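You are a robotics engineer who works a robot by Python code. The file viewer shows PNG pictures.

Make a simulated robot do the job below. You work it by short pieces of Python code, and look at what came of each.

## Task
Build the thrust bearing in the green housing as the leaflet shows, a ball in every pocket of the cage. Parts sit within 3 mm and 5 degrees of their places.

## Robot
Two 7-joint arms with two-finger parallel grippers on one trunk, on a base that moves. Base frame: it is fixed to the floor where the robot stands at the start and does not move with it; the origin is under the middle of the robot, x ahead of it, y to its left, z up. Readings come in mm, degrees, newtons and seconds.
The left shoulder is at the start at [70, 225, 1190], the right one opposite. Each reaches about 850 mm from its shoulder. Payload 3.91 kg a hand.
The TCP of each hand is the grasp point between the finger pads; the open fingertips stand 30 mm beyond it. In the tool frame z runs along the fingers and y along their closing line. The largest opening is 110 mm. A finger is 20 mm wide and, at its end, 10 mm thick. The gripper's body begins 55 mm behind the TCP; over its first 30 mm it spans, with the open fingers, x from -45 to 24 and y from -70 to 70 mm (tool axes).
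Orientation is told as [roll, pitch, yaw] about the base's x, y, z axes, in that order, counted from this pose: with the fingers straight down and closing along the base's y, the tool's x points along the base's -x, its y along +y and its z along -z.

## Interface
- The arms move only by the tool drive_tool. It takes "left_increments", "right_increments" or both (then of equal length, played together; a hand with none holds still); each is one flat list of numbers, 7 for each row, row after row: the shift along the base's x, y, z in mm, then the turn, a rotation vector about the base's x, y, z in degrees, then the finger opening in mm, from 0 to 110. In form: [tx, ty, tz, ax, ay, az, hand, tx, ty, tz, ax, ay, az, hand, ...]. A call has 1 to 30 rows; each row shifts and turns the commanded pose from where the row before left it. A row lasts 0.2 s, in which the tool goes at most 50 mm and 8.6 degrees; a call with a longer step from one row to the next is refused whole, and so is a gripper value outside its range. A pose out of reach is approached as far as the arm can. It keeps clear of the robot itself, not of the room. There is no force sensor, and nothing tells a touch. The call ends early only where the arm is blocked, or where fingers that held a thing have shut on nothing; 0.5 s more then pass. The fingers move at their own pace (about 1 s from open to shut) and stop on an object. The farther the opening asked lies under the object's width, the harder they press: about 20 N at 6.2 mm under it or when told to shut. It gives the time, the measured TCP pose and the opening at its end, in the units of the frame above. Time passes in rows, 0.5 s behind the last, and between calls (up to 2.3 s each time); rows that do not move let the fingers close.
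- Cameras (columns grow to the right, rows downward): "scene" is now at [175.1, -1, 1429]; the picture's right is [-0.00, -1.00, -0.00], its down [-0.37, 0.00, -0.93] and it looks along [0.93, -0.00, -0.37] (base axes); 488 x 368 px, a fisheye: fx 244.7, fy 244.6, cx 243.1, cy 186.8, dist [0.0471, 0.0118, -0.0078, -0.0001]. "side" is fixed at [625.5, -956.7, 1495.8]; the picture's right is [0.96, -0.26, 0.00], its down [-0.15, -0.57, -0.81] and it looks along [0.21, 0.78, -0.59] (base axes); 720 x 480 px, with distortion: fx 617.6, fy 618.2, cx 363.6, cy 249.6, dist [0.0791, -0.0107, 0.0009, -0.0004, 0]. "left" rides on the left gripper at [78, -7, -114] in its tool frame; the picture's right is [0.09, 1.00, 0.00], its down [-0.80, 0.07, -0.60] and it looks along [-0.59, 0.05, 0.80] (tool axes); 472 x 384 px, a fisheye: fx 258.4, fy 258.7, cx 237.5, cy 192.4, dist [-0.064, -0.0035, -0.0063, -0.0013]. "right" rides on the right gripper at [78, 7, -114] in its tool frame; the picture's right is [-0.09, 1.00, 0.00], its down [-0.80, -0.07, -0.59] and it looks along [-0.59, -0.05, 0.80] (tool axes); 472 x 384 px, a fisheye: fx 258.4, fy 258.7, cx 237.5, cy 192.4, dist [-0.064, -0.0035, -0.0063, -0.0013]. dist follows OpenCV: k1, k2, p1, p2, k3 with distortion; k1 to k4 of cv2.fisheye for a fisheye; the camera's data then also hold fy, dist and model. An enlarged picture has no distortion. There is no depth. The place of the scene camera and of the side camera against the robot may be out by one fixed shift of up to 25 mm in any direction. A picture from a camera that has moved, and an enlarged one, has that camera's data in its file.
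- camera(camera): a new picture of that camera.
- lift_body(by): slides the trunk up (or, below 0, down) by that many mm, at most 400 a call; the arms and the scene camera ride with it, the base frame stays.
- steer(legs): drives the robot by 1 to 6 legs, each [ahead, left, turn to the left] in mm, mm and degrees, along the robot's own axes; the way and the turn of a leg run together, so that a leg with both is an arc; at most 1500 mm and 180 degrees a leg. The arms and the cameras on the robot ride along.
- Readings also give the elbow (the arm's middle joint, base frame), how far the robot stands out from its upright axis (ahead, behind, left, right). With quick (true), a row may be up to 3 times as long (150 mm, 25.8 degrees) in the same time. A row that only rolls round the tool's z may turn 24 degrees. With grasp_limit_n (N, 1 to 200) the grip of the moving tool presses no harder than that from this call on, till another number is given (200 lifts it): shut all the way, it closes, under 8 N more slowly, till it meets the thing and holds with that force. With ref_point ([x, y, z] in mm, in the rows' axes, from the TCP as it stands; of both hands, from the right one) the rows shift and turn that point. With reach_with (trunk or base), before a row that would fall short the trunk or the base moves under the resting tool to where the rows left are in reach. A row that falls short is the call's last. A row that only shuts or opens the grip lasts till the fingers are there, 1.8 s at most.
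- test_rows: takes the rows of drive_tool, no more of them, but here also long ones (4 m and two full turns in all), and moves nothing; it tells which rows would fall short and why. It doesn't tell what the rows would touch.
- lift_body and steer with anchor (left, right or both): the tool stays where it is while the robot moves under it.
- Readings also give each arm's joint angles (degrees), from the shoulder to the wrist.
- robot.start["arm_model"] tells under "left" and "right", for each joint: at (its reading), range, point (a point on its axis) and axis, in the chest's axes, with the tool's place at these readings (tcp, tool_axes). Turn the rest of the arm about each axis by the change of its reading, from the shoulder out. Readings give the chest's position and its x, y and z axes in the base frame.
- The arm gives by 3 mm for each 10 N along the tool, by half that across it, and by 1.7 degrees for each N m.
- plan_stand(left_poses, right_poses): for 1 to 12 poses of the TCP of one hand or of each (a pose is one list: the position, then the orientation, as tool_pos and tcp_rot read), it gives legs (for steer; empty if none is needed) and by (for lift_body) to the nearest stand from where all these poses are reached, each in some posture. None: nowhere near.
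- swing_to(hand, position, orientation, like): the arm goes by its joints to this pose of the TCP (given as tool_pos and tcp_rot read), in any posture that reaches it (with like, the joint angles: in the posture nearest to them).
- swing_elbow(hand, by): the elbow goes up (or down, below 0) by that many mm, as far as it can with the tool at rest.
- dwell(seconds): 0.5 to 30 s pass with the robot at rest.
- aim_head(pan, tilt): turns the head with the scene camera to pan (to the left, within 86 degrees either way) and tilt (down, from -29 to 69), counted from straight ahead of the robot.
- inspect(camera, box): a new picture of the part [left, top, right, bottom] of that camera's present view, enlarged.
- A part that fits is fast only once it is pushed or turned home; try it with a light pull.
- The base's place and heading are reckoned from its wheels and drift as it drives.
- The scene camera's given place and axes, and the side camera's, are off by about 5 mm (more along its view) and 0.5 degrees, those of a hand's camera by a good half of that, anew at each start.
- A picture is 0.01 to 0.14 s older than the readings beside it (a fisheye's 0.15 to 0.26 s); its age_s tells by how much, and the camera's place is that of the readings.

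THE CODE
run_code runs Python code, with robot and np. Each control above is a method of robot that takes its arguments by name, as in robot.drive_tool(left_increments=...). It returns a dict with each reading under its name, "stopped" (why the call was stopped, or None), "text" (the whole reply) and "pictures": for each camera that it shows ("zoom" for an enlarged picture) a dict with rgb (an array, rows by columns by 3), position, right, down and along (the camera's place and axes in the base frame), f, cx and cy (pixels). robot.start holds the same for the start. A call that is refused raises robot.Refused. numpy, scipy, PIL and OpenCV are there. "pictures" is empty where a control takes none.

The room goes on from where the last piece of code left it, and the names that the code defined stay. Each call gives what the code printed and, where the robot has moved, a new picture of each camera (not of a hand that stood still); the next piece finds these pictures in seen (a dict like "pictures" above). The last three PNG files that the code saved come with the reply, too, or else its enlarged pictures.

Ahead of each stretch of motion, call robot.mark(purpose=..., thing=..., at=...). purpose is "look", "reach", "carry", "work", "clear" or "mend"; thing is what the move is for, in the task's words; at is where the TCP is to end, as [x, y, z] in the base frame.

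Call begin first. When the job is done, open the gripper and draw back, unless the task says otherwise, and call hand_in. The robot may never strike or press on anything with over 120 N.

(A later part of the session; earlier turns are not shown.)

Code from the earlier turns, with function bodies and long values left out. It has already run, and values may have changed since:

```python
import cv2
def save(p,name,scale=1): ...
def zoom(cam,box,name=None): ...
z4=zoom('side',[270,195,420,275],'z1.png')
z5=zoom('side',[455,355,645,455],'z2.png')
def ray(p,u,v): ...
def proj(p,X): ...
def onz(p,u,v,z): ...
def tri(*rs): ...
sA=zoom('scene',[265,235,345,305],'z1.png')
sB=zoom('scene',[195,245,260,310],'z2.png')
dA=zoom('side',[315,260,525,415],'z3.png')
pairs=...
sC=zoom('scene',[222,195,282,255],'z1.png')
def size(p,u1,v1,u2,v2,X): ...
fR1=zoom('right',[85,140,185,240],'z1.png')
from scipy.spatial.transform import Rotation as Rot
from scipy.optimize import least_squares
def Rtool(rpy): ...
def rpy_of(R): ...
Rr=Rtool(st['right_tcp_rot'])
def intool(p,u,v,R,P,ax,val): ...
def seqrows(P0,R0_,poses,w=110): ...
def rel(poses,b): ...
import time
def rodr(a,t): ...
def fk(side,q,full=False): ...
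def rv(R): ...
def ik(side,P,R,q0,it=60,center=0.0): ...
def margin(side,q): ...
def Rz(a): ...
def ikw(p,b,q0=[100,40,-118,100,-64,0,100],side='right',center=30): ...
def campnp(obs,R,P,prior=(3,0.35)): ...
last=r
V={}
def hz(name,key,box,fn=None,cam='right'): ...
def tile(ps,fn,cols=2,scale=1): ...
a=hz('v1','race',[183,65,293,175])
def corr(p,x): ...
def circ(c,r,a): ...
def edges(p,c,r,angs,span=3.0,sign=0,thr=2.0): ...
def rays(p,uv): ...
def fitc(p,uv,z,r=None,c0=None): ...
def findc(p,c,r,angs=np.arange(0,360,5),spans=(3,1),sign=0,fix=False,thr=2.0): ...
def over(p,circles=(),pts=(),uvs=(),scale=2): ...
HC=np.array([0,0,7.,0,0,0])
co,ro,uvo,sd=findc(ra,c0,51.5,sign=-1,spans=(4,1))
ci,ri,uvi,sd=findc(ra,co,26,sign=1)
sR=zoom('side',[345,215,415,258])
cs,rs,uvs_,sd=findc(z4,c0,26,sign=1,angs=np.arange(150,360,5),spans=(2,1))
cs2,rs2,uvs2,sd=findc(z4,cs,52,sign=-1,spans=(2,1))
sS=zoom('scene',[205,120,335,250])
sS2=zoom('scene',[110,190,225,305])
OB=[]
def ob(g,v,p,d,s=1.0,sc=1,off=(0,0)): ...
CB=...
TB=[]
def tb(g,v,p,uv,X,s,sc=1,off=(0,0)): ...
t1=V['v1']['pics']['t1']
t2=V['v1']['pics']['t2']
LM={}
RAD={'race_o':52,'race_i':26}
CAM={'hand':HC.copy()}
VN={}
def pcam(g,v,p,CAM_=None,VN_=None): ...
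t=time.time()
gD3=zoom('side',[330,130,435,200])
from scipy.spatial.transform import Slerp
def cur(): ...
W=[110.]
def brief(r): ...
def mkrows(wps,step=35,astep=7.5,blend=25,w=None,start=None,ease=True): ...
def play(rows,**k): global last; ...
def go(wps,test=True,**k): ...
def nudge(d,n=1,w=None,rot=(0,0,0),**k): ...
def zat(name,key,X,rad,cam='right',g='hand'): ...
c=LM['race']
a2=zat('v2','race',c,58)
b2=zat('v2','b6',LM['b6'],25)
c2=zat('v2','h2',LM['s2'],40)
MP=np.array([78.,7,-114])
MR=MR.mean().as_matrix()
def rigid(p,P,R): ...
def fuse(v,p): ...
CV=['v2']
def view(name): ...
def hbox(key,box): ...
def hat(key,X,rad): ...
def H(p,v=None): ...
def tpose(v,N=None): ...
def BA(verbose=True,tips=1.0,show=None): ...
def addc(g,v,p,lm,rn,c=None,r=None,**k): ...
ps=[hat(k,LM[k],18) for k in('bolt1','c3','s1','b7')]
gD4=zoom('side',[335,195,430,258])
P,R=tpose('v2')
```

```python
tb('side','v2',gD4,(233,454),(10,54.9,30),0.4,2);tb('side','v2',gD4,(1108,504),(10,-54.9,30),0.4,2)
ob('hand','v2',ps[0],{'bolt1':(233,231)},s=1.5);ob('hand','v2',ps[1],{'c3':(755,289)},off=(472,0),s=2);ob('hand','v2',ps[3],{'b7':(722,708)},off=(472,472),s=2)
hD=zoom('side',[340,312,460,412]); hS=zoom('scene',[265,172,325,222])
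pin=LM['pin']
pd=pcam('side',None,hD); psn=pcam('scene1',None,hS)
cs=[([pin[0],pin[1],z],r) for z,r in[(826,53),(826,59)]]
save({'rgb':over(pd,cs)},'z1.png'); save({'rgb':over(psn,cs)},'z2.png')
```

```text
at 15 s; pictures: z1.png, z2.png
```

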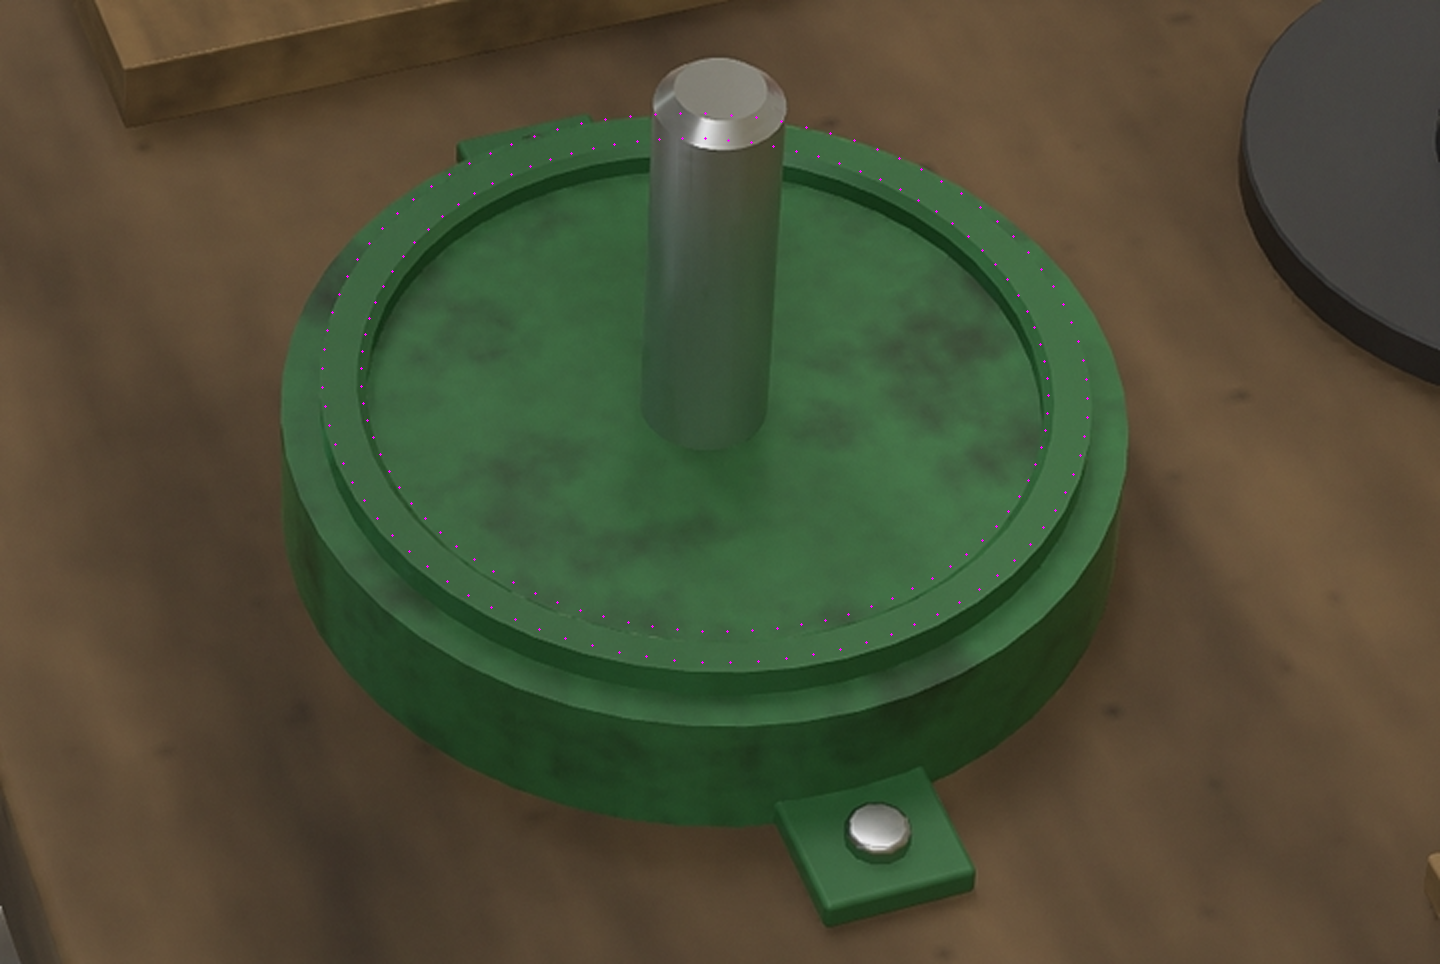

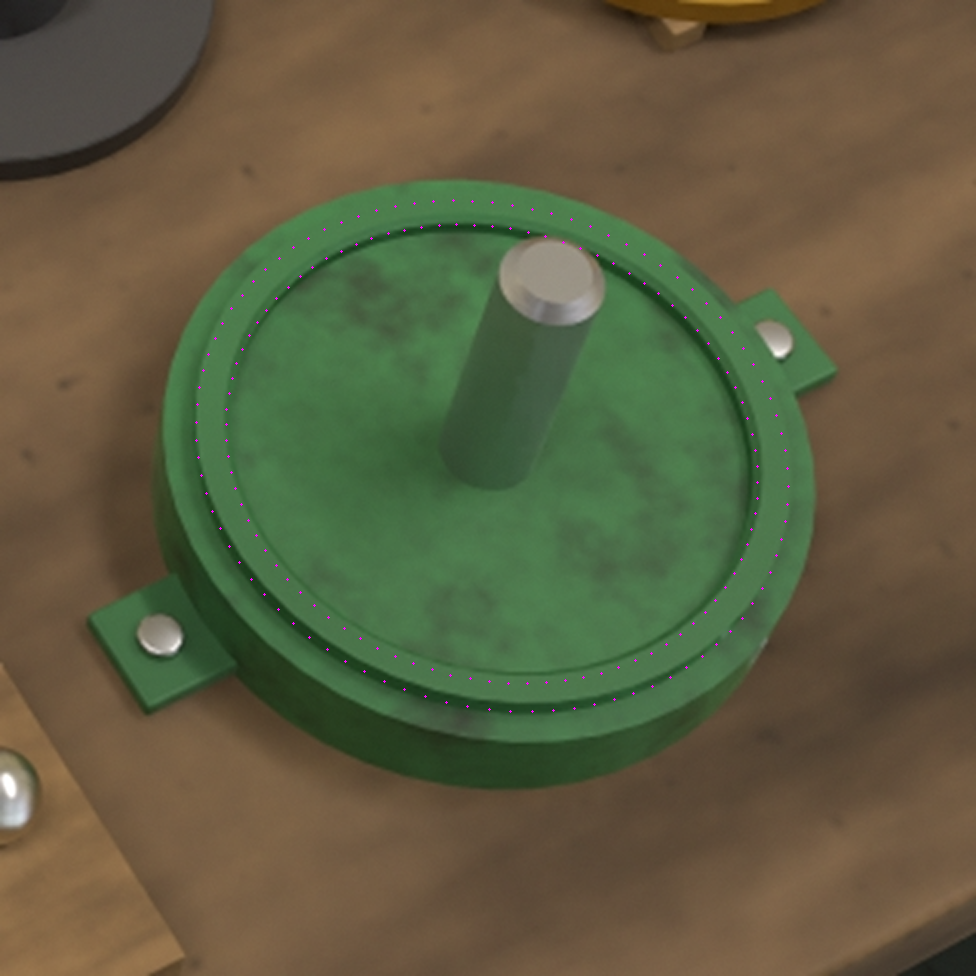

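```python
def ell(g,v,p,pts,lm,rn,sc=2):
    uv=(np.array(pts,float)+0.5)/sc-0.5; CB.append((g,v,p,uv,lm,rn)); return uv
# pin's flat top, as an exact landmark
OB[:]=[o for o in OB if not(o[4]=='pin' and o[0] in('side','scene1'))]
ob('side',None,hD,{'pin':(719.5,87.5),'screwR':(878,826)},sc=2); ob('scene1',None,hS,{'pin':(556,274),'screwL':(160,633)},sc=2)
c0=onz(pd,353,193,826); 
c1,r1,u1=addc('side',None,hD,'rim','rim_o',c=np.array([pin[0]+.2,pin[1]-1.7,826]),r=59,angs=np.arange(170,335,4),spans=(1.2,0.6),sign=-1,thr=1)
c2_,r2,u2=addc('side',None,hD,'rim','rim_i',c=c1,r=53,angs=np.r_[np.arange(-15,55,4),np.arange(85,160,4)],spans=(1.2,0.6),sign=1,thr=1)
c3_,r3,u3=addc('scene1',None,hS,'rim','rim_o',c=np.array([pin[0]+.8,pin[1]-1,826]),r=59,angs=np.arange(60,200,4),spans=(1.2,0.6),sign=-1,thr=1)
c4_,r4,u4=addc('scene1',None,hS,'rim','rim_i',c=c3_,r=53,angs=np.r_[np.arange(-35,20,4),np.arange(-125,-65,4)],spans=(1.2,0.6),sign=1,thr=1)
BA(show=['race','b6','pin','rim','b7','cage','cap'])
rim=LM['rim']; pd=pcam('side',None,hD)
def height(p,uv,c,r,near=True):
    o,d=ray(p,*((np.array(uv)+0.5)/2-0.5)); w=o[:2]-c[:2]; A=d[:2]@d[:2];B=w@d[:2];C=w@w-r*r; t=(-B+(-1 if near else 1)*np.sqrt(B*B-A*C))/A; return round(float(o[2]+t*d[2]),1)
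print('rim top/bottom',height(pd,(710,671),rim,RAD['rim_o']),height(pd,(710,695),rim,RAD['rim_o']),'far inner',height(pd,(830,176),rim,RAD['rim_i'],False),height(pd,(830,193),rim,RAD['rim_i'],False),'pin foot',height(pd,(705,449),rim,9.9),'pin cham',height(pd,(718,149),rim,9.9),'body',height(pd,(710,726),rim,65.3),height(pd,(710,826),rim,65.3))
p4=pcam('side',None,gD4); print('race',height(p4,(675,839),LM['race'],RAD['race_o']),height(p4,(675,904),LM['race'],RAD['race_o']))
save({'rgb':over(pd,[(rim,RAD['rim_o']),(rim,RAD['rim_i'])],uvs=[u1,u2])},'z1.png')
P,R=tpose('v2'); print('race in tool',R.T@(LM['race']-P),LM['race']-P,rpy_of(R))
```

```text
rim rim_o [ 847.5 -321.2  826. ] 59.41 42 0.06
rim rim_i [ 847.4 -321.3  826. ] 53.69 34 0.05
rim rim_o [ 849.6 -321.1  826. ] 59.36 35 0.05
rim rim_i [ 849.2 -322.5  826. ] 52.28 29 0.14
  circ scene1 None rim_o -0.07 0.25
  circ scene1 None rim_i -0.1 0.38
  tip hand v1 [-0.4 -0.3 -0.1]
hand [-1.01 -1.75  6.53 -0.01 -0.26  0.11] +- [0.46 0.4  0.53 0.12 0.15 0.14]
scene0 [ 1.85  1.06 -6.52  0.07  0.37 -0.17] +- [3.38 2.71 3.11 0.15 0.2  0.14]
scene1 [11.69  9.91 -6.01  0.71  0.03  0.2 ] +- [2.38 2.63 2.23 0.19 0.18 0.16]
side [-6.3  -1.23 15.79  0.14  0.01 -0.44] +- [3.45 2.07 3.67 0.1  0.17 0.12]
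v1 [ 0.09 -0.53  1.05  0.01  0.01 -0.02] [903.42 -14.61 958.7 ] read [-0.82  0.51  1.4 ] cam [ 0.88 -0.94  0.94]
v2 [-0.12  0.55 -1.04 -0.01 -0.02  0.02] [913.25   4.18 867.19] read [ 0.35 -0.28 -1.49] cam [-0.5   0.7  -0.88]
race [914.2   4.7 810.7] +- [0.5 0.7 0.8]
b6 [749.3 122.6 808.7] +- [0.8 1.1 1. ]
pin [ 848.  -319.8  886.9] +- [1.2 1.1 1. ]
rim [ 848.2 -320.   827.1] +- [1.1 1.1 0.9]
b7 [1259.4  -50.6  811.1] +- [3.4 1.3 1.9]
cage [ 972.7 -452.6  815.2] +- [1.6 1.5 1.2]
cap [1005.6 -289.6  830.1] +- [1.2 1.1 1.1]
{'race_i': 25.5, 'race_o': 51.34, 'rim_i': 53.12, 'rim_o': 59.07}
rim top/bottom 827.1 822.0 far inner 824.4 820.8 pin foot 822.2 pin cham 884.1 body 822.4 800.8
race 810.6 800.6
race in tool [-0.8 -0.8 56.5] [  1.    0.5 -56.5] [ 0.  -0.  69.9]
at 15 s; pictures: z1.png
```

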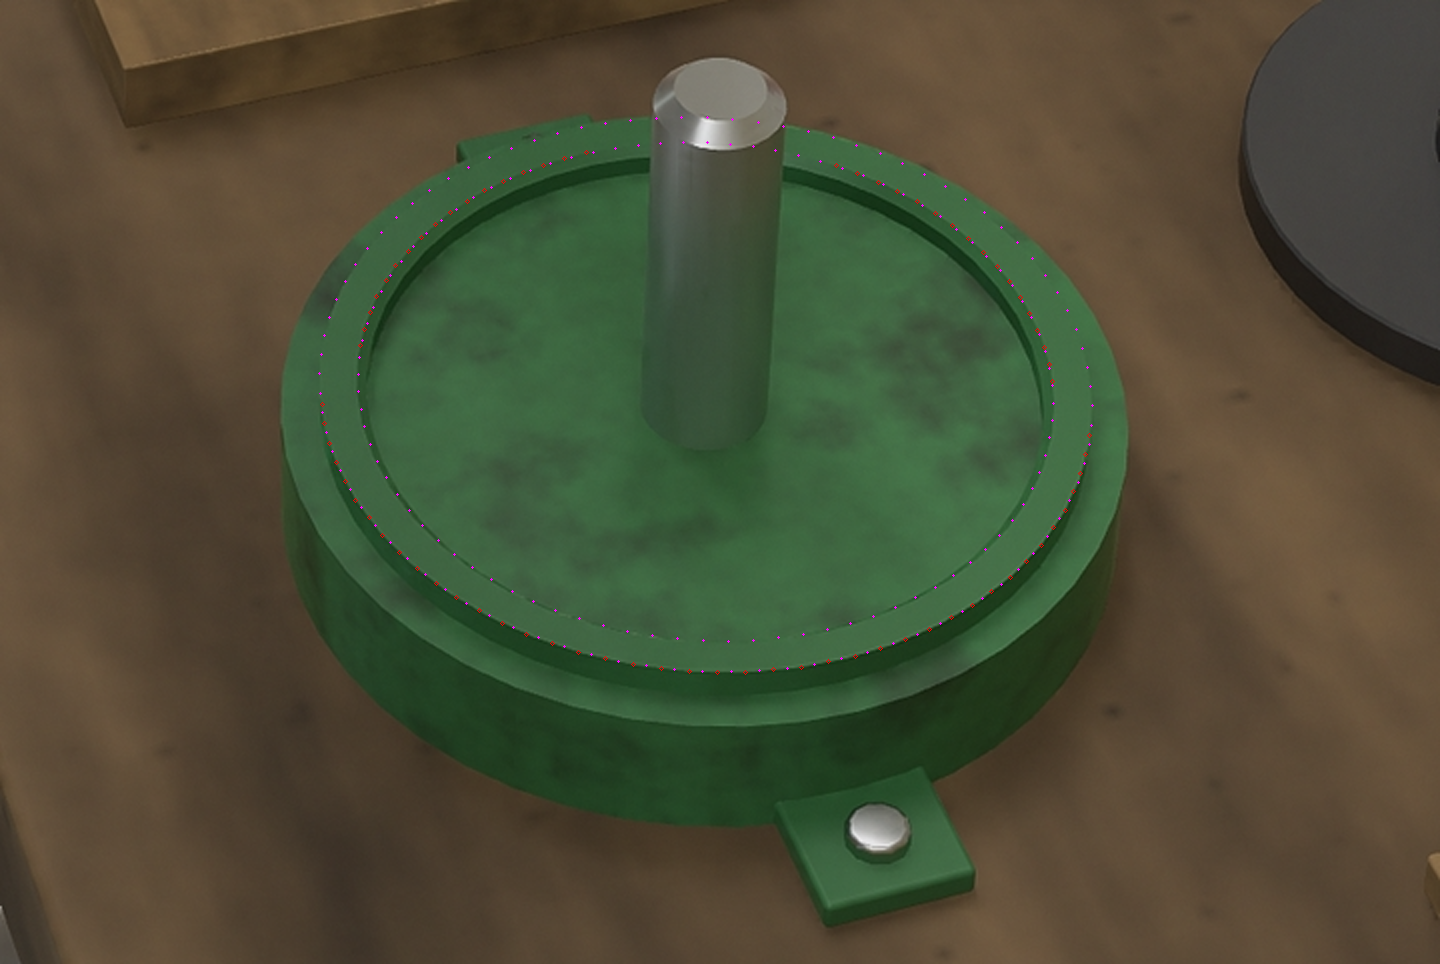

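```python
CB[:]=[o for o in CB if not(o[0]=='scene1' and o[5]=='rim_i')]
BA(False); P,R=tpose('v2'); d=LM['race']+[0,0,24]-P; print(d,LM['race'],LM['rim'],RAD)
robot.mark(purpose='reach',thing='bearing race',at=[float(x) for x in P+d])
def rel_rows(d,w,fr=(0.3,0.35,0.22,0.13),lat=(0.6,0.4,0,0)):
    return [[d[0]*l,d[1]*l,d[2]*f,0,0,0,w] for f,l in zip(fr,lat)]
play(rel_rows(d,110))
view('v3')
a3=hat('race',LM['race'],68); gD5=zoom('side',[335,200,430,263])
P,R=tpose('v3')
save({'rgb':over(H(a3),[(LM['race'],RAD['race_o']),(LM['race'],RAD['race_i'])])},'z1.png')
save({'rgb':over(pcam('side',None,gD5),[(LM['race'],RAD['race_o'])],pts=[P+R@[10,54.9,30],P+R@[10,-54.9,30]])},'z2.png')
```

```text
[  1.    0.5 -32.5] [914.2   4.7 810.6] [ 848.5 -320.   826.7] {'race_o': np.float64(51.34746168304325), 'race_i': np.float64(25.500569378105492), 'rim_o': np.float64(58.97333564210766), 'rim_i': np.float64(53.414562145631336)}
t 16.2 stop None pos [914.4, 5.7, 833.4] rot [0.0, 0.0, 69.8] w 109.8 q [87.3, 7.2, -122.4, 82.7, -57.1, 1.0, 96.8] chest [466.4, 26.1, 1279.0]
at 16 s; pictures: scene, right, side, z1.png, z2.png
```

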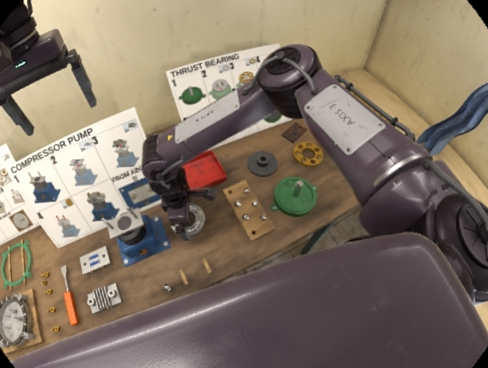

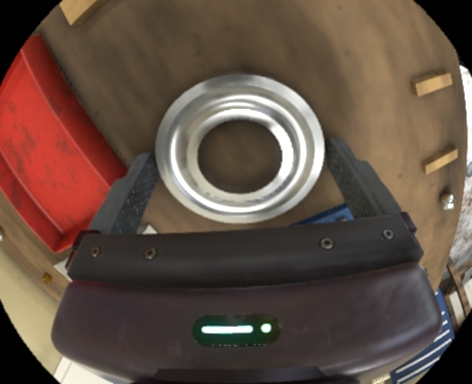

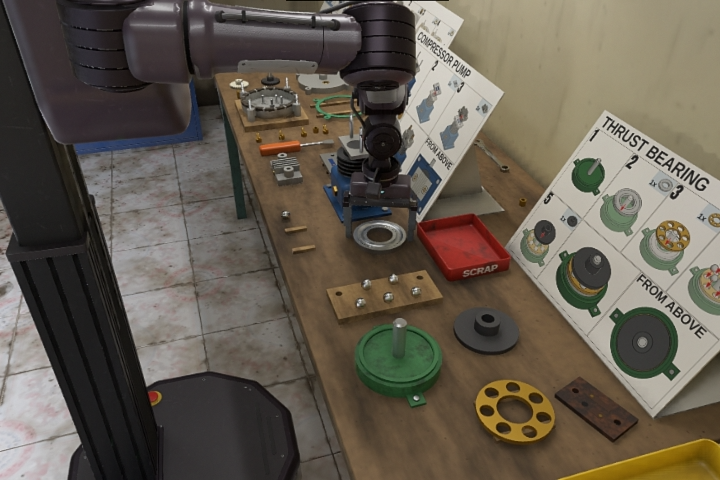

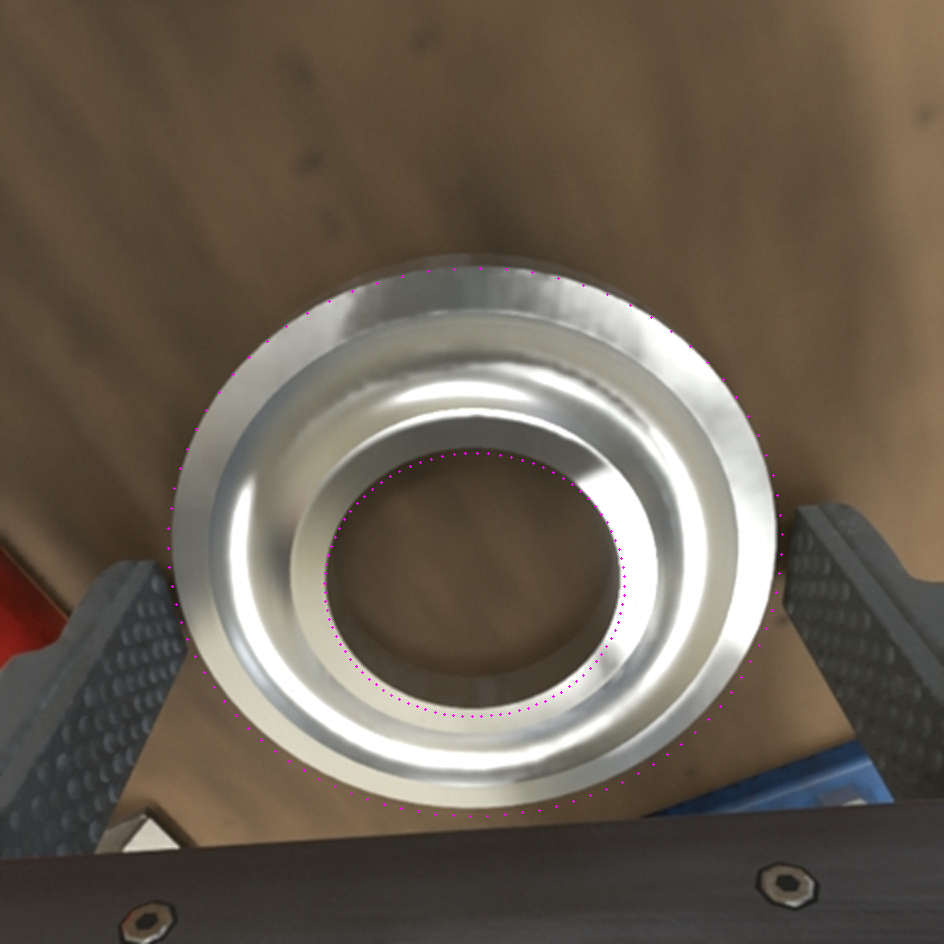

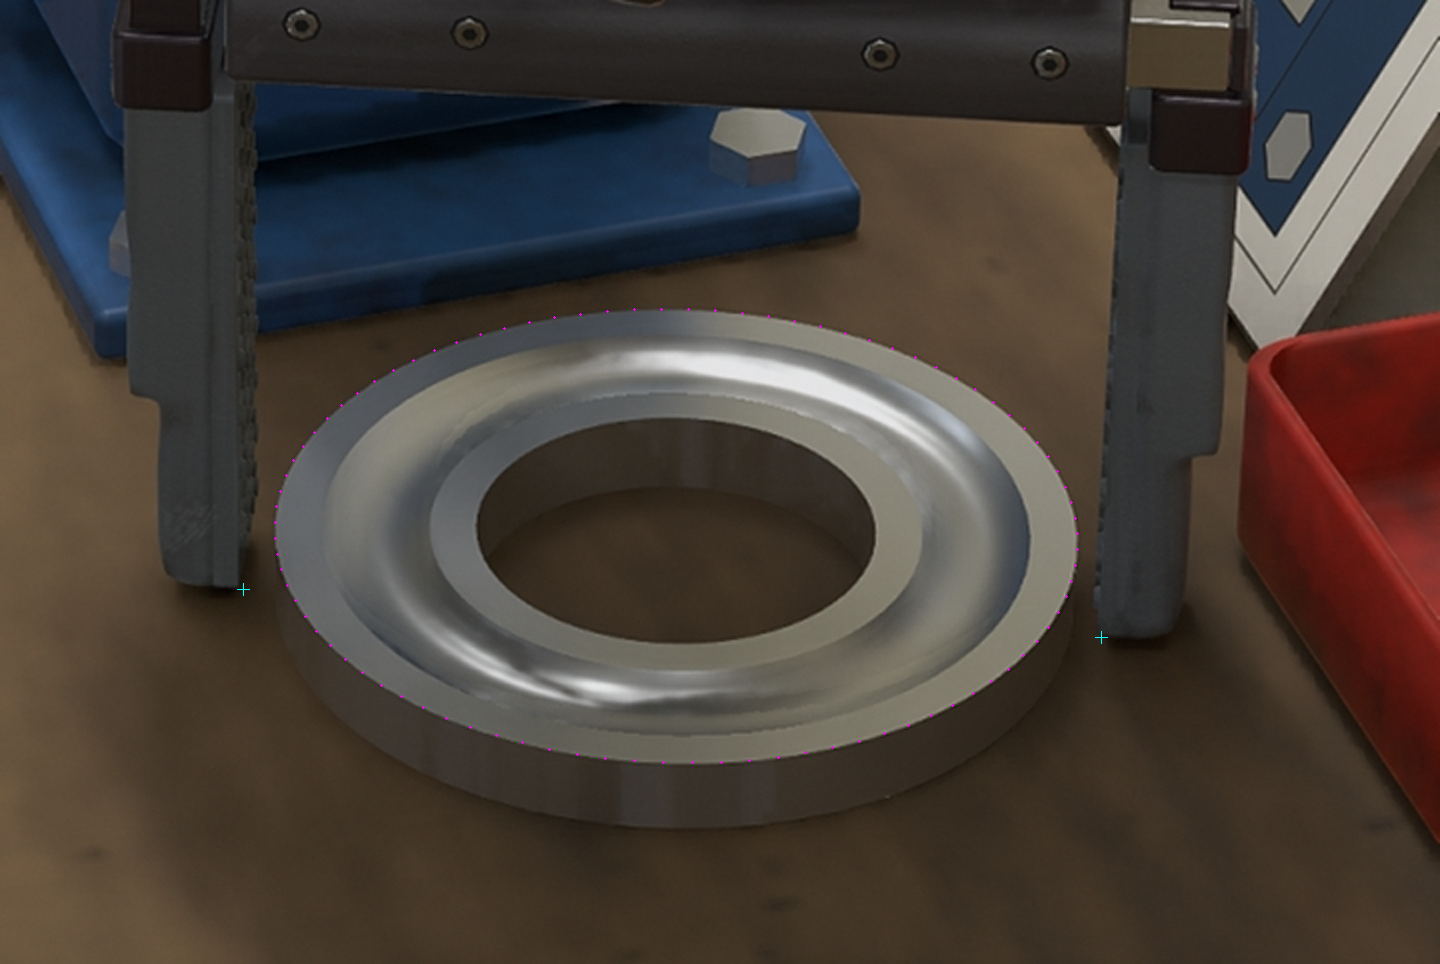

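```python
addc('hand','v3',a3,'race','race_o',sign=-1); addc('hand','v3',a3,'race','race_i',sign=1)
tb('side','v3',gD5,(238,587),(10,54.9,30),0.4,2)
V['v3']['nostatic']=False
BA(show=['race','rim','pin'])
P,R=tpose('v3'); print('race in tool',R.T@(LM['race']-P))
play([[0,0,0,0,0,0,90]])
view('v4'); a4=hat('race',LM['race'],68)
def fit3d(p,sets,c0,tilt=True):
    def res(x):
        n=np.array([x[3],x[4],1.]) if tilt else np.array([0,0,1.]); n/=np.linalg.norm(n); out=[]
        for uv,r,dz in sets:
            o,d=rays(p,uv); c=x[:3]+n*dz; X=o+d*(((c-o)@n)/(d@n))[:,None]; out.append(np.linalg.norm(X-c,axis=1)-r)
        return np.concatenate(out+[x[3:]*0.01])
    s=least_squares(res,np.r_[c0,0,0],loss='soft_l1',f_scale=0.1); return s.x[:3],np.degrees(s.x[3:]),s.fun.std()
def racepose(p,c):
    c1,r1,u1,_=findc(p,c,RAD['race_o'],sign=-1); c2,r2,u2,_=findc(p,c,RAD['race_i'],sign=1)
    return fit3d(p,[(u1,RAD['race_o'],0),(u2,RAD['race_i'],0)],c)
c,tl,sd=racepose(H(a4),LM['race']); P,R=tpose('v4'); inh=R.T@(c-P); print('in hand',inh,tl,sd)
save(a4,'z1.png',2)
```

```text
race race_o [913.9   3.4 810.6] 50.32 72 0.07
race race_i [913.9   3.3 810.6] 24.97 72 0.04
  tip hand v1 [ 0.4 -0.4  0.3]
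  tip side v3 [-0.9 -0.2 -1.3]
hand [-1.1  -1.44  6.25  0.05 -0.26  0.19] +- [0.41 0.34 0.53 0.1  0.13 0.14]
scene0 [ 0.79  1.31 -5.26  0.03  0.45 -0.14] +- [3.49 2.71 3.07 0.14 0.2  0.15]
scene1 [ 7.6   9.62 -4.8   0.64  0.36  0.18] +- [3.72 3.09 2.32 0.24 0.29 0.18]
side [-5.98 -0.54 16.55  0.14 -0.   -0.37] +- [3.49 2.06 3.6  0.1  0.17 0.12]
v1 [-0.02 -0.92  2.03  0.02  0.01 -0.02] [903.64 -14.45 957.66] read [-1.04  0.35  2.44] cam [ 0.67 -1.1   1.99]
v2 [-0.17  0.05 -0.14  0.   -0.03  0.02] [913.36   4.24 866.15] read [ 0.24 -0.34 -0.45] cam [-0.61  0.63  0.16]
v3 [ 0.16  0.84 -1.26 -0.03  0.01 -0.01] [914.52   5.87 835.  ] read [-0.12 -0.17 -1.6 ] cam [ 0.47  0.03 -1.5 ]
race [914.3   4.6 810. ] +- [0.4 0.6 0.6]
rim [ 848.2 -319.8  825.9] +- [1.1 1.1 0.9]
pin [ 848.  -319.6  886. ] +- [1.2 1.1 0.9]
{'race_i': 25.48, 'race_o': 51.33, 'rim_i': 53.37, 'rim_o': 58.92}
race in tool [ 1.2 -0.2 25.1]
t 17.4 stop None pos [914.3, 5.5, 833.7] rot [0.0, 0.0, 69.8] w 103.2 q [87.3, 7.2, -122.3, 82.8, -57.2, 1.0, 96.8] chest [466.5, 26.1, 1279.0]
in hand [ 1.   0.1 23.3] [-0.1 -0. ] 0.05625268182270655
at 17 s; pictures: scene, right, side, z1.png
```

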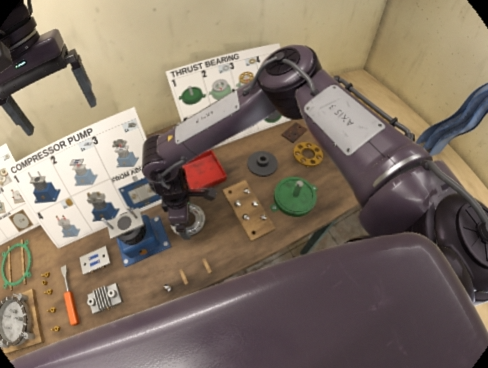

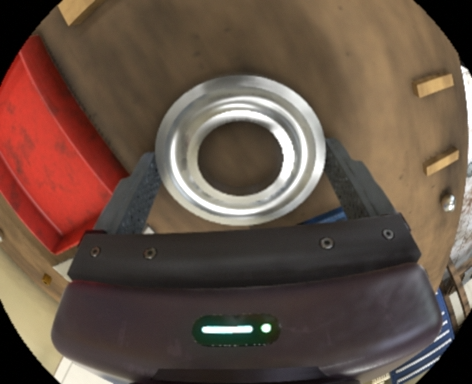

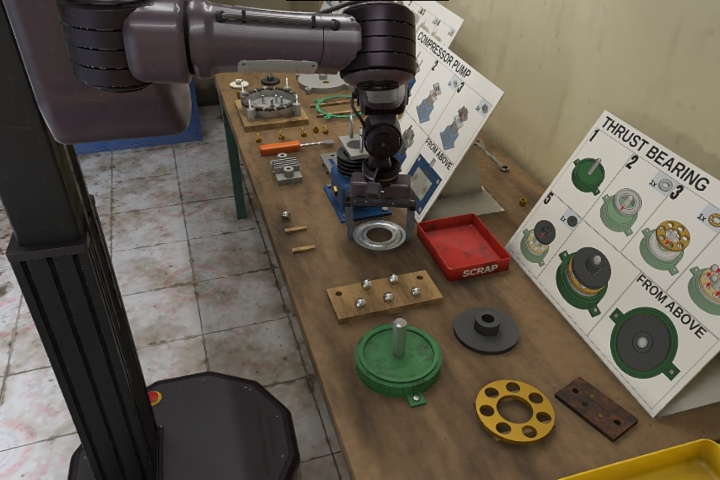

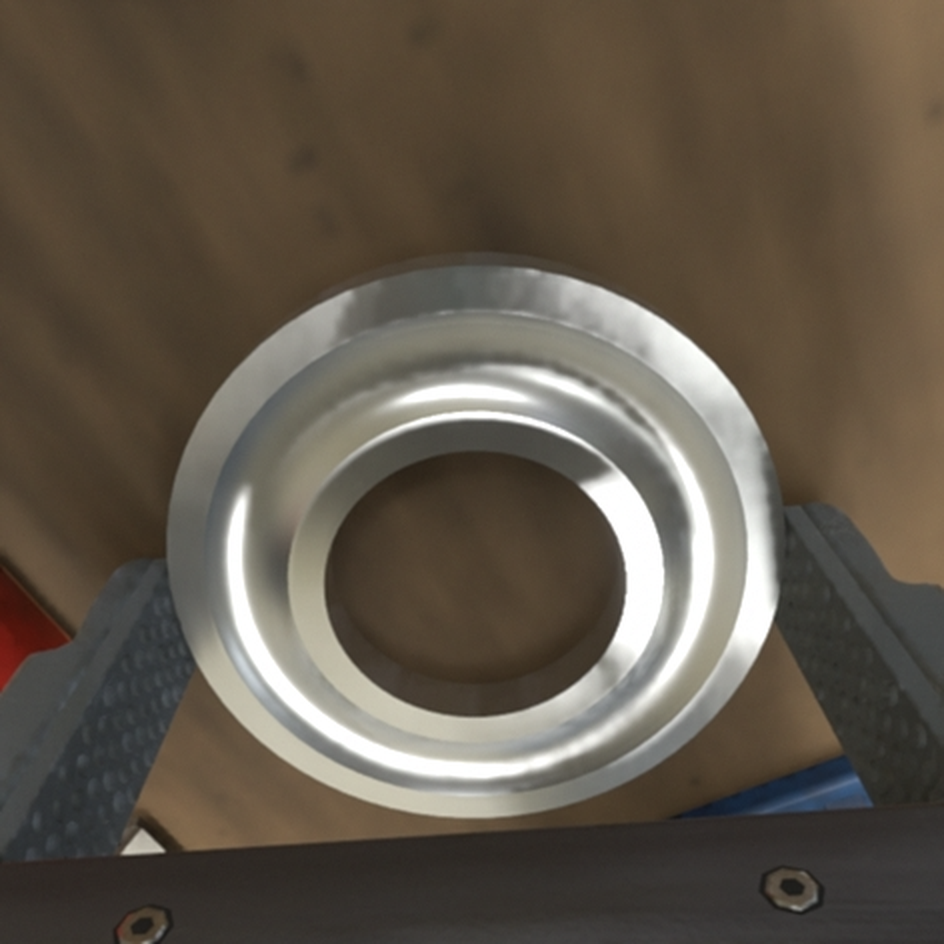

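```python
for n in('v2','v3'):
    V[n+'s']=dict(V[n]); V[n]['loose']=6
TB[:]=[(o[0],o[1]+'s',o[2],o[3],o[4],0.7) if o[0]=='side' and o[1] in('v2','v3') else o for o in TB]
addc('hand','v4',a4,'race','race_o',sign=-1); addc('hand','v4',a4,'race','race_i',sign=1)
BA(show=['race','rim','pin'])
ks=('b6','c3','s2','s1'); ps4=[hat(k,LM[k],18) for k in ks]
tile([over(H(p,'v4'),pts=[LM[k]],scale=1) for p,k in zip(ps4,ks)],'z1.png')
print(a3['age_s'],a4['age_s'])
```

```text
race race_o [914.3   5.  810. ] 51.56 70 0.07
race race_i [914.3   5.  810. ] 25.61 72 0.04
  tip side v2s [0.1 0.6 0.1]
  tip side v3s [-0.2 -0.7 -0.1]
hand [-1.37 -1.78  6.85  0.01 -0.17  0.14] +- [0.44 0.36 0.54 0.1  0.14 0.14]
scene0 [ 0.02  0.65 -8.21  0.05  0.46 -0.23] +- [3.61 2.73 3.32 0.14 0.21 0.16]
scene1 [ 7.46  9.85 -7.29  0.69  0.38  0.11] +- [3.74 3.1  2.51 0.24 0.29 0.19]
side [-5.59 -1.87 12.17  0.08 -0.03 -0.43] +- [3.53 2.05 4.04 0.1  0.17 0.13]
v1 [ 0.01 -0.48  0.77 -0.   -0.01 -0.01] [903.48 -14.76 958.97] read [-0.88  0.66  1.13] cam [ 0.82 -0.79  0.68]
v2 [ 0.29  0.72 -1.2   0.04 -0.14 -0.  ] [913.12   4.18 867.34] read [ 0.48 -0.28 -1.64] cam [-0.37  0.7  -1.03]
v3 [ 0.16  1.57 -2.28  0.04  0.04  0.03] [914.38   5.75 836.16] read [ 0.02 -0.05 -2.76] cam [ 0.61  0.15 -2.65]
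v4 [-0.05  0.15 -0.45  0.01  0.    0.  ] [914.59   5.43 834.24] read [-0.29  0.07 -0.54] cam [ 0.34  0.26 -0.36]
race [914.4   4.9 810. ] +- [0.4 0.6 0.6]
rim [ 848.4 -320.6  826.2] +- [1.1 1.1 0.8]
pin [ 848.2 -320.4  886.5] +- [1.2 1.1 0.9]
{'race_i': 25.56, 'race_o': 51.48, 'rim_i': 53.56, 'rim_o': 59.13}
0.215 0.216
at 17 s; pictures: z1.png
```

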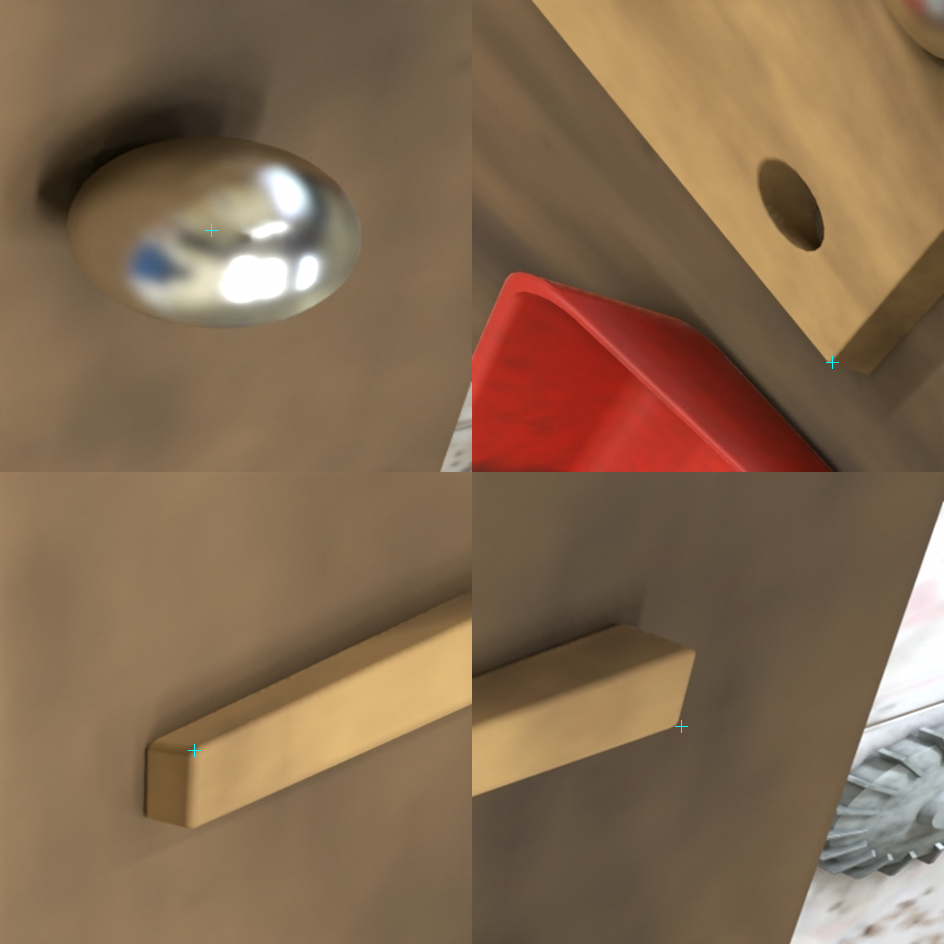

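```python
ob('hand','v4',ps4[0],{'b6':(208,232)},s=3);ob('hand','v4',ps4[1],{'c3':(831,362)},off=(472,0),s=2)
def go(wps,test=True,settle=2,**k):
    kk={x:k.pop(x) for x in ('grasp_limit_n','reach_with') if x in k}
    rows,path=mkrows(wps,**k)
    rows=np.vstack([rows]+[[0,0,0,0,0,0,rows[-1,6]]]*settle)
    if test:
        t=robot.test_rows(right_increments=[float(x) for x in rows.ravel()])['text']
        assert 'every row' in t,t
    return play(rows,**kk)
hc=LM['rim']
robot.mark(purpose='carry',thing='bearing race',at=[float(hc[0]),float(hc[1]),857.])
P,R=cur()
go([([P[0],P[1]-3,900],None),([hc[0]+12,hc[1]+110,948],[0,0,62]),([hc[0],hc[1],948],[0,0,60]),([hc[0]+0.3,hc[1]+0.5,880],None)],step=32,blend=22)
view('v5'); P,R=tpose('v5')
a5=hat('race',P+[0,0,-30],80)
c,tl,sd=racepose(H(a5),P+R@inh); inh=R.T@(c-P); print('in hand',inh,tl,sd,c)
save({'rgb':over(H(a5),[(LM['pin'],7),(LM['rim'],RAD['rim_o'])],pts=[LM[k] for k in('screwL','screwR','pin')])},'z1.png')
gD6=zoom('side',[335,295,465,412]);save({'rgb':over(pcam('side',None,gD6),[(c,RAD['race_o']),(LM['rim'],RAD['rim_o'])])},'z2.png')
```

```text
t 22.0 stop None pos [850.2, -318.6, 880.3] rot [0.0, 0.0, 60.1] w 103.2 q [95.7, 69.9, -124.0, 109.9, -62.0, -7.7, 67.3] chest [467.1, 23.3, 1280.9]
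in hand [ 0.6 -0.  24.3] [-0.  -0.2] 0.1037735174379661 [ 850.3 -320.   856.5]
at 22 s; pictures: scene, right, side, z1.png, z2.png
```

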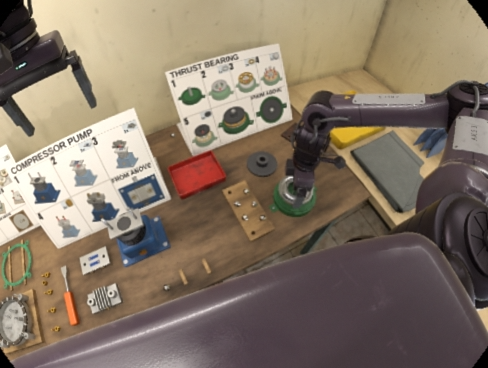

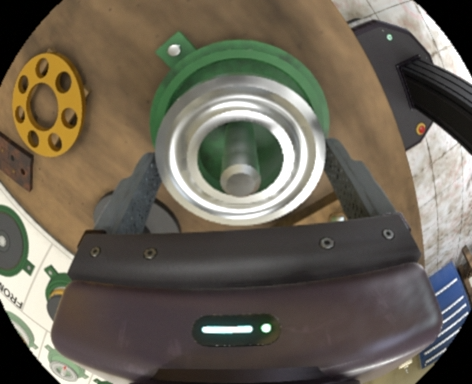

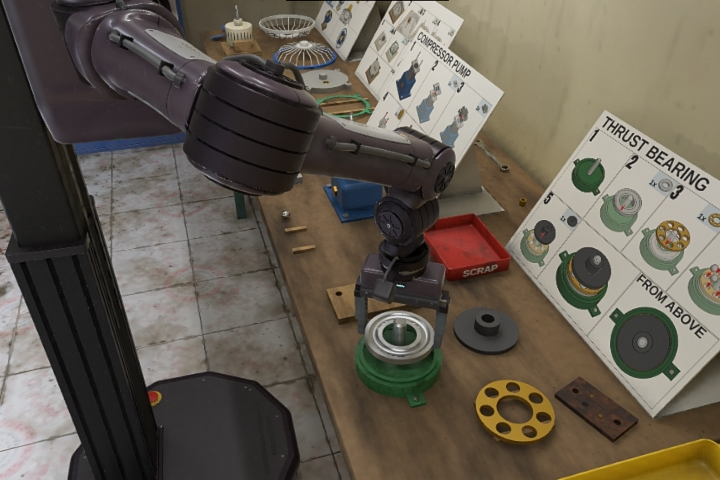

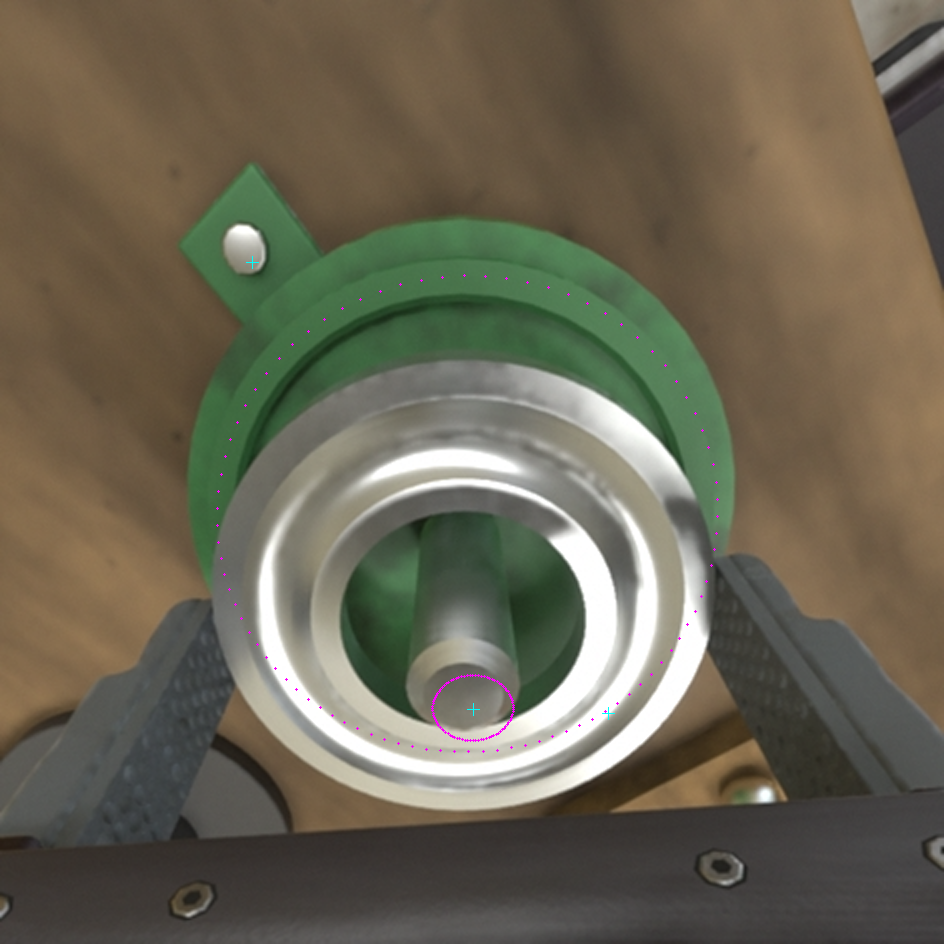

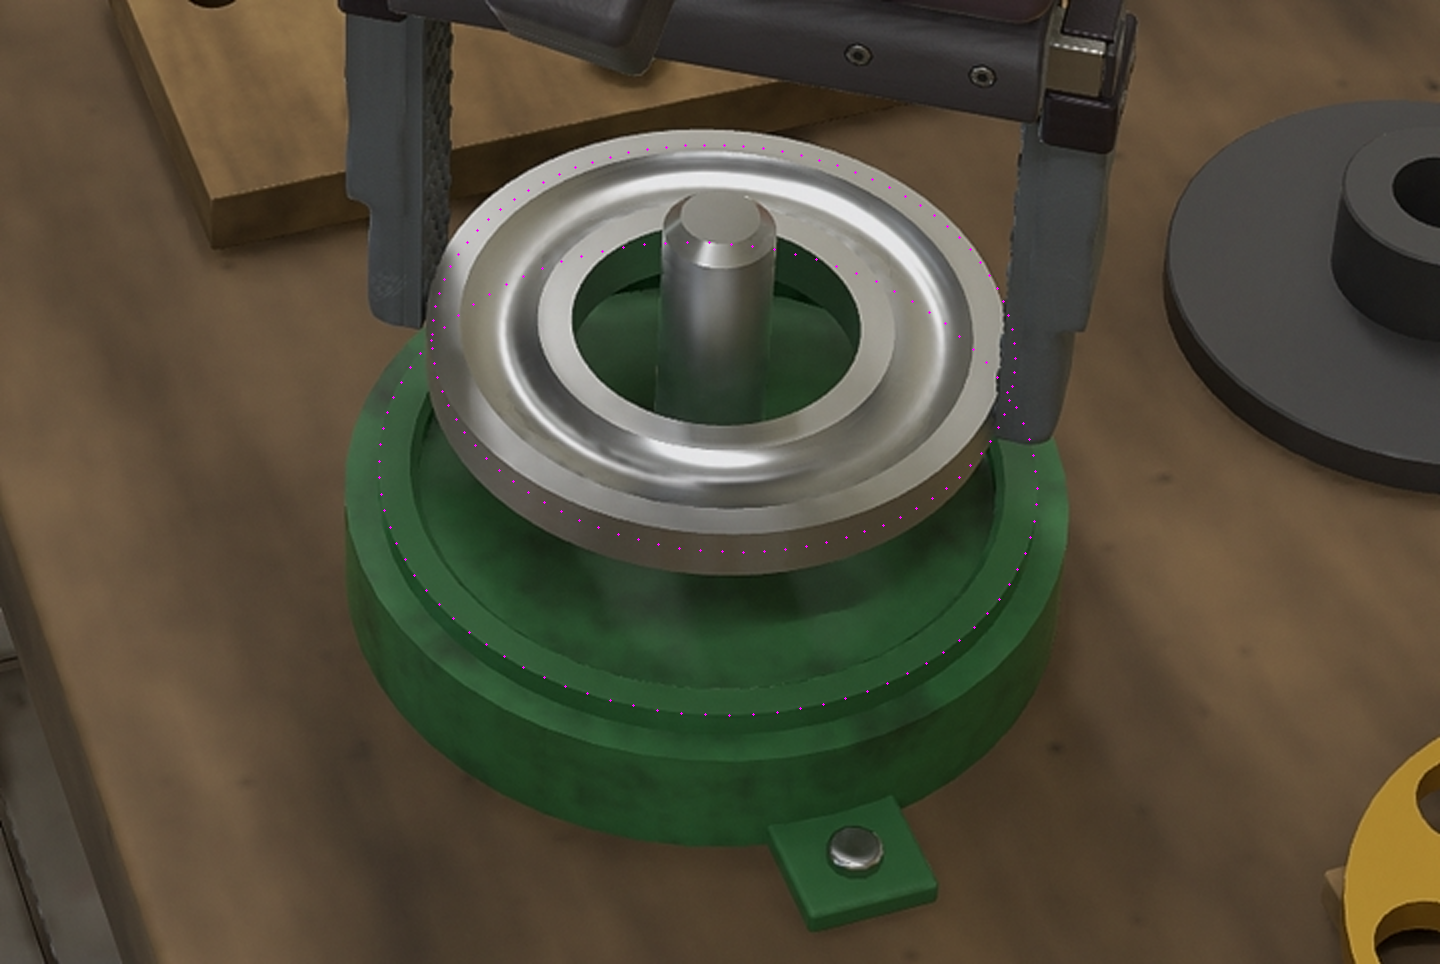

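```python
pp=hbox('pin',[212,152,268,206]); pr=hbox('rim',[145,30,335,150]); pc=hbox('cage',[8,45,95,162])
ob('hand','v5',a5,{'screwR':(243,248),'pin':(463,697)},sc=2)
addc('hand','v5',a5,'race5','race_o',c=c,sign=-1); addc('hand','v5',a5,'race5','race_i',c=c,sign=1)
cc,_,_=addc('side',None,gD6,'race5','race_i',c=c+[-1,4,0],sign=1,spans=(2,0.7)); addc('side',None,gD6,'race5','race_o',c=cc,sign=-1,spans=(1,0.5))
V['v5']['loose']=1.5
BA(False)
_,_,u1=addc('hand','v5',pr,'rim','rim_i',angs=np.arange(185,295,3),sign=1,spans=(1.2,0.5),fix=True,thr=1)
_,_,u2=addc('hand','v5',pr,'rim','rim_o',angs=np.arange(165,310,3),sign=-1,spans=(1.2,0.5),fix=True,thr=0.7)
save({'rgb':over(H(pr,'v5'),[(LM['rim'],RAD['rim_o']),(LM['rim'],RAD['rim_i'])],uvs=[u1,u2])},'z1.png')
save({'rgb':over(H(pp,'v5'),[(LM['pin'],7),(LM['pin']-[0,0,3],9.9)])},'z2.png')
save({'rgb':over(H(pc,'v5'),[(LM['cage'],52.5),(LM['cage'],24.5)])},'z3.png')
print(LM['race5'],LM['rim'],LM['pin'])
```

```text
race5 race_o [ 850.3 -319.8  856.5] 51.55 68 0.09
race5 race_i [ 850.3 -320.   856.5] 25.55 72 0.12
race5 race_i [ 850.4 -315.7  856.5] 25.63 66 0.06
race5 race_o [ 850.4 -315.6  856.5] 51.52 66 0.06
rim rim_i [ 848.2 -322.   825.7] 53.8 37 0.07
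rim rim_o [ 848.2 -322.2  825.7] 59.39 30 0.13
[ 850.2 -318.6  857.7] [ 848.8 -322.   825.7] [ 848.5 -321.5  886.4]
at 22 s; pictures: z1.png, z2.png, z3.png
```

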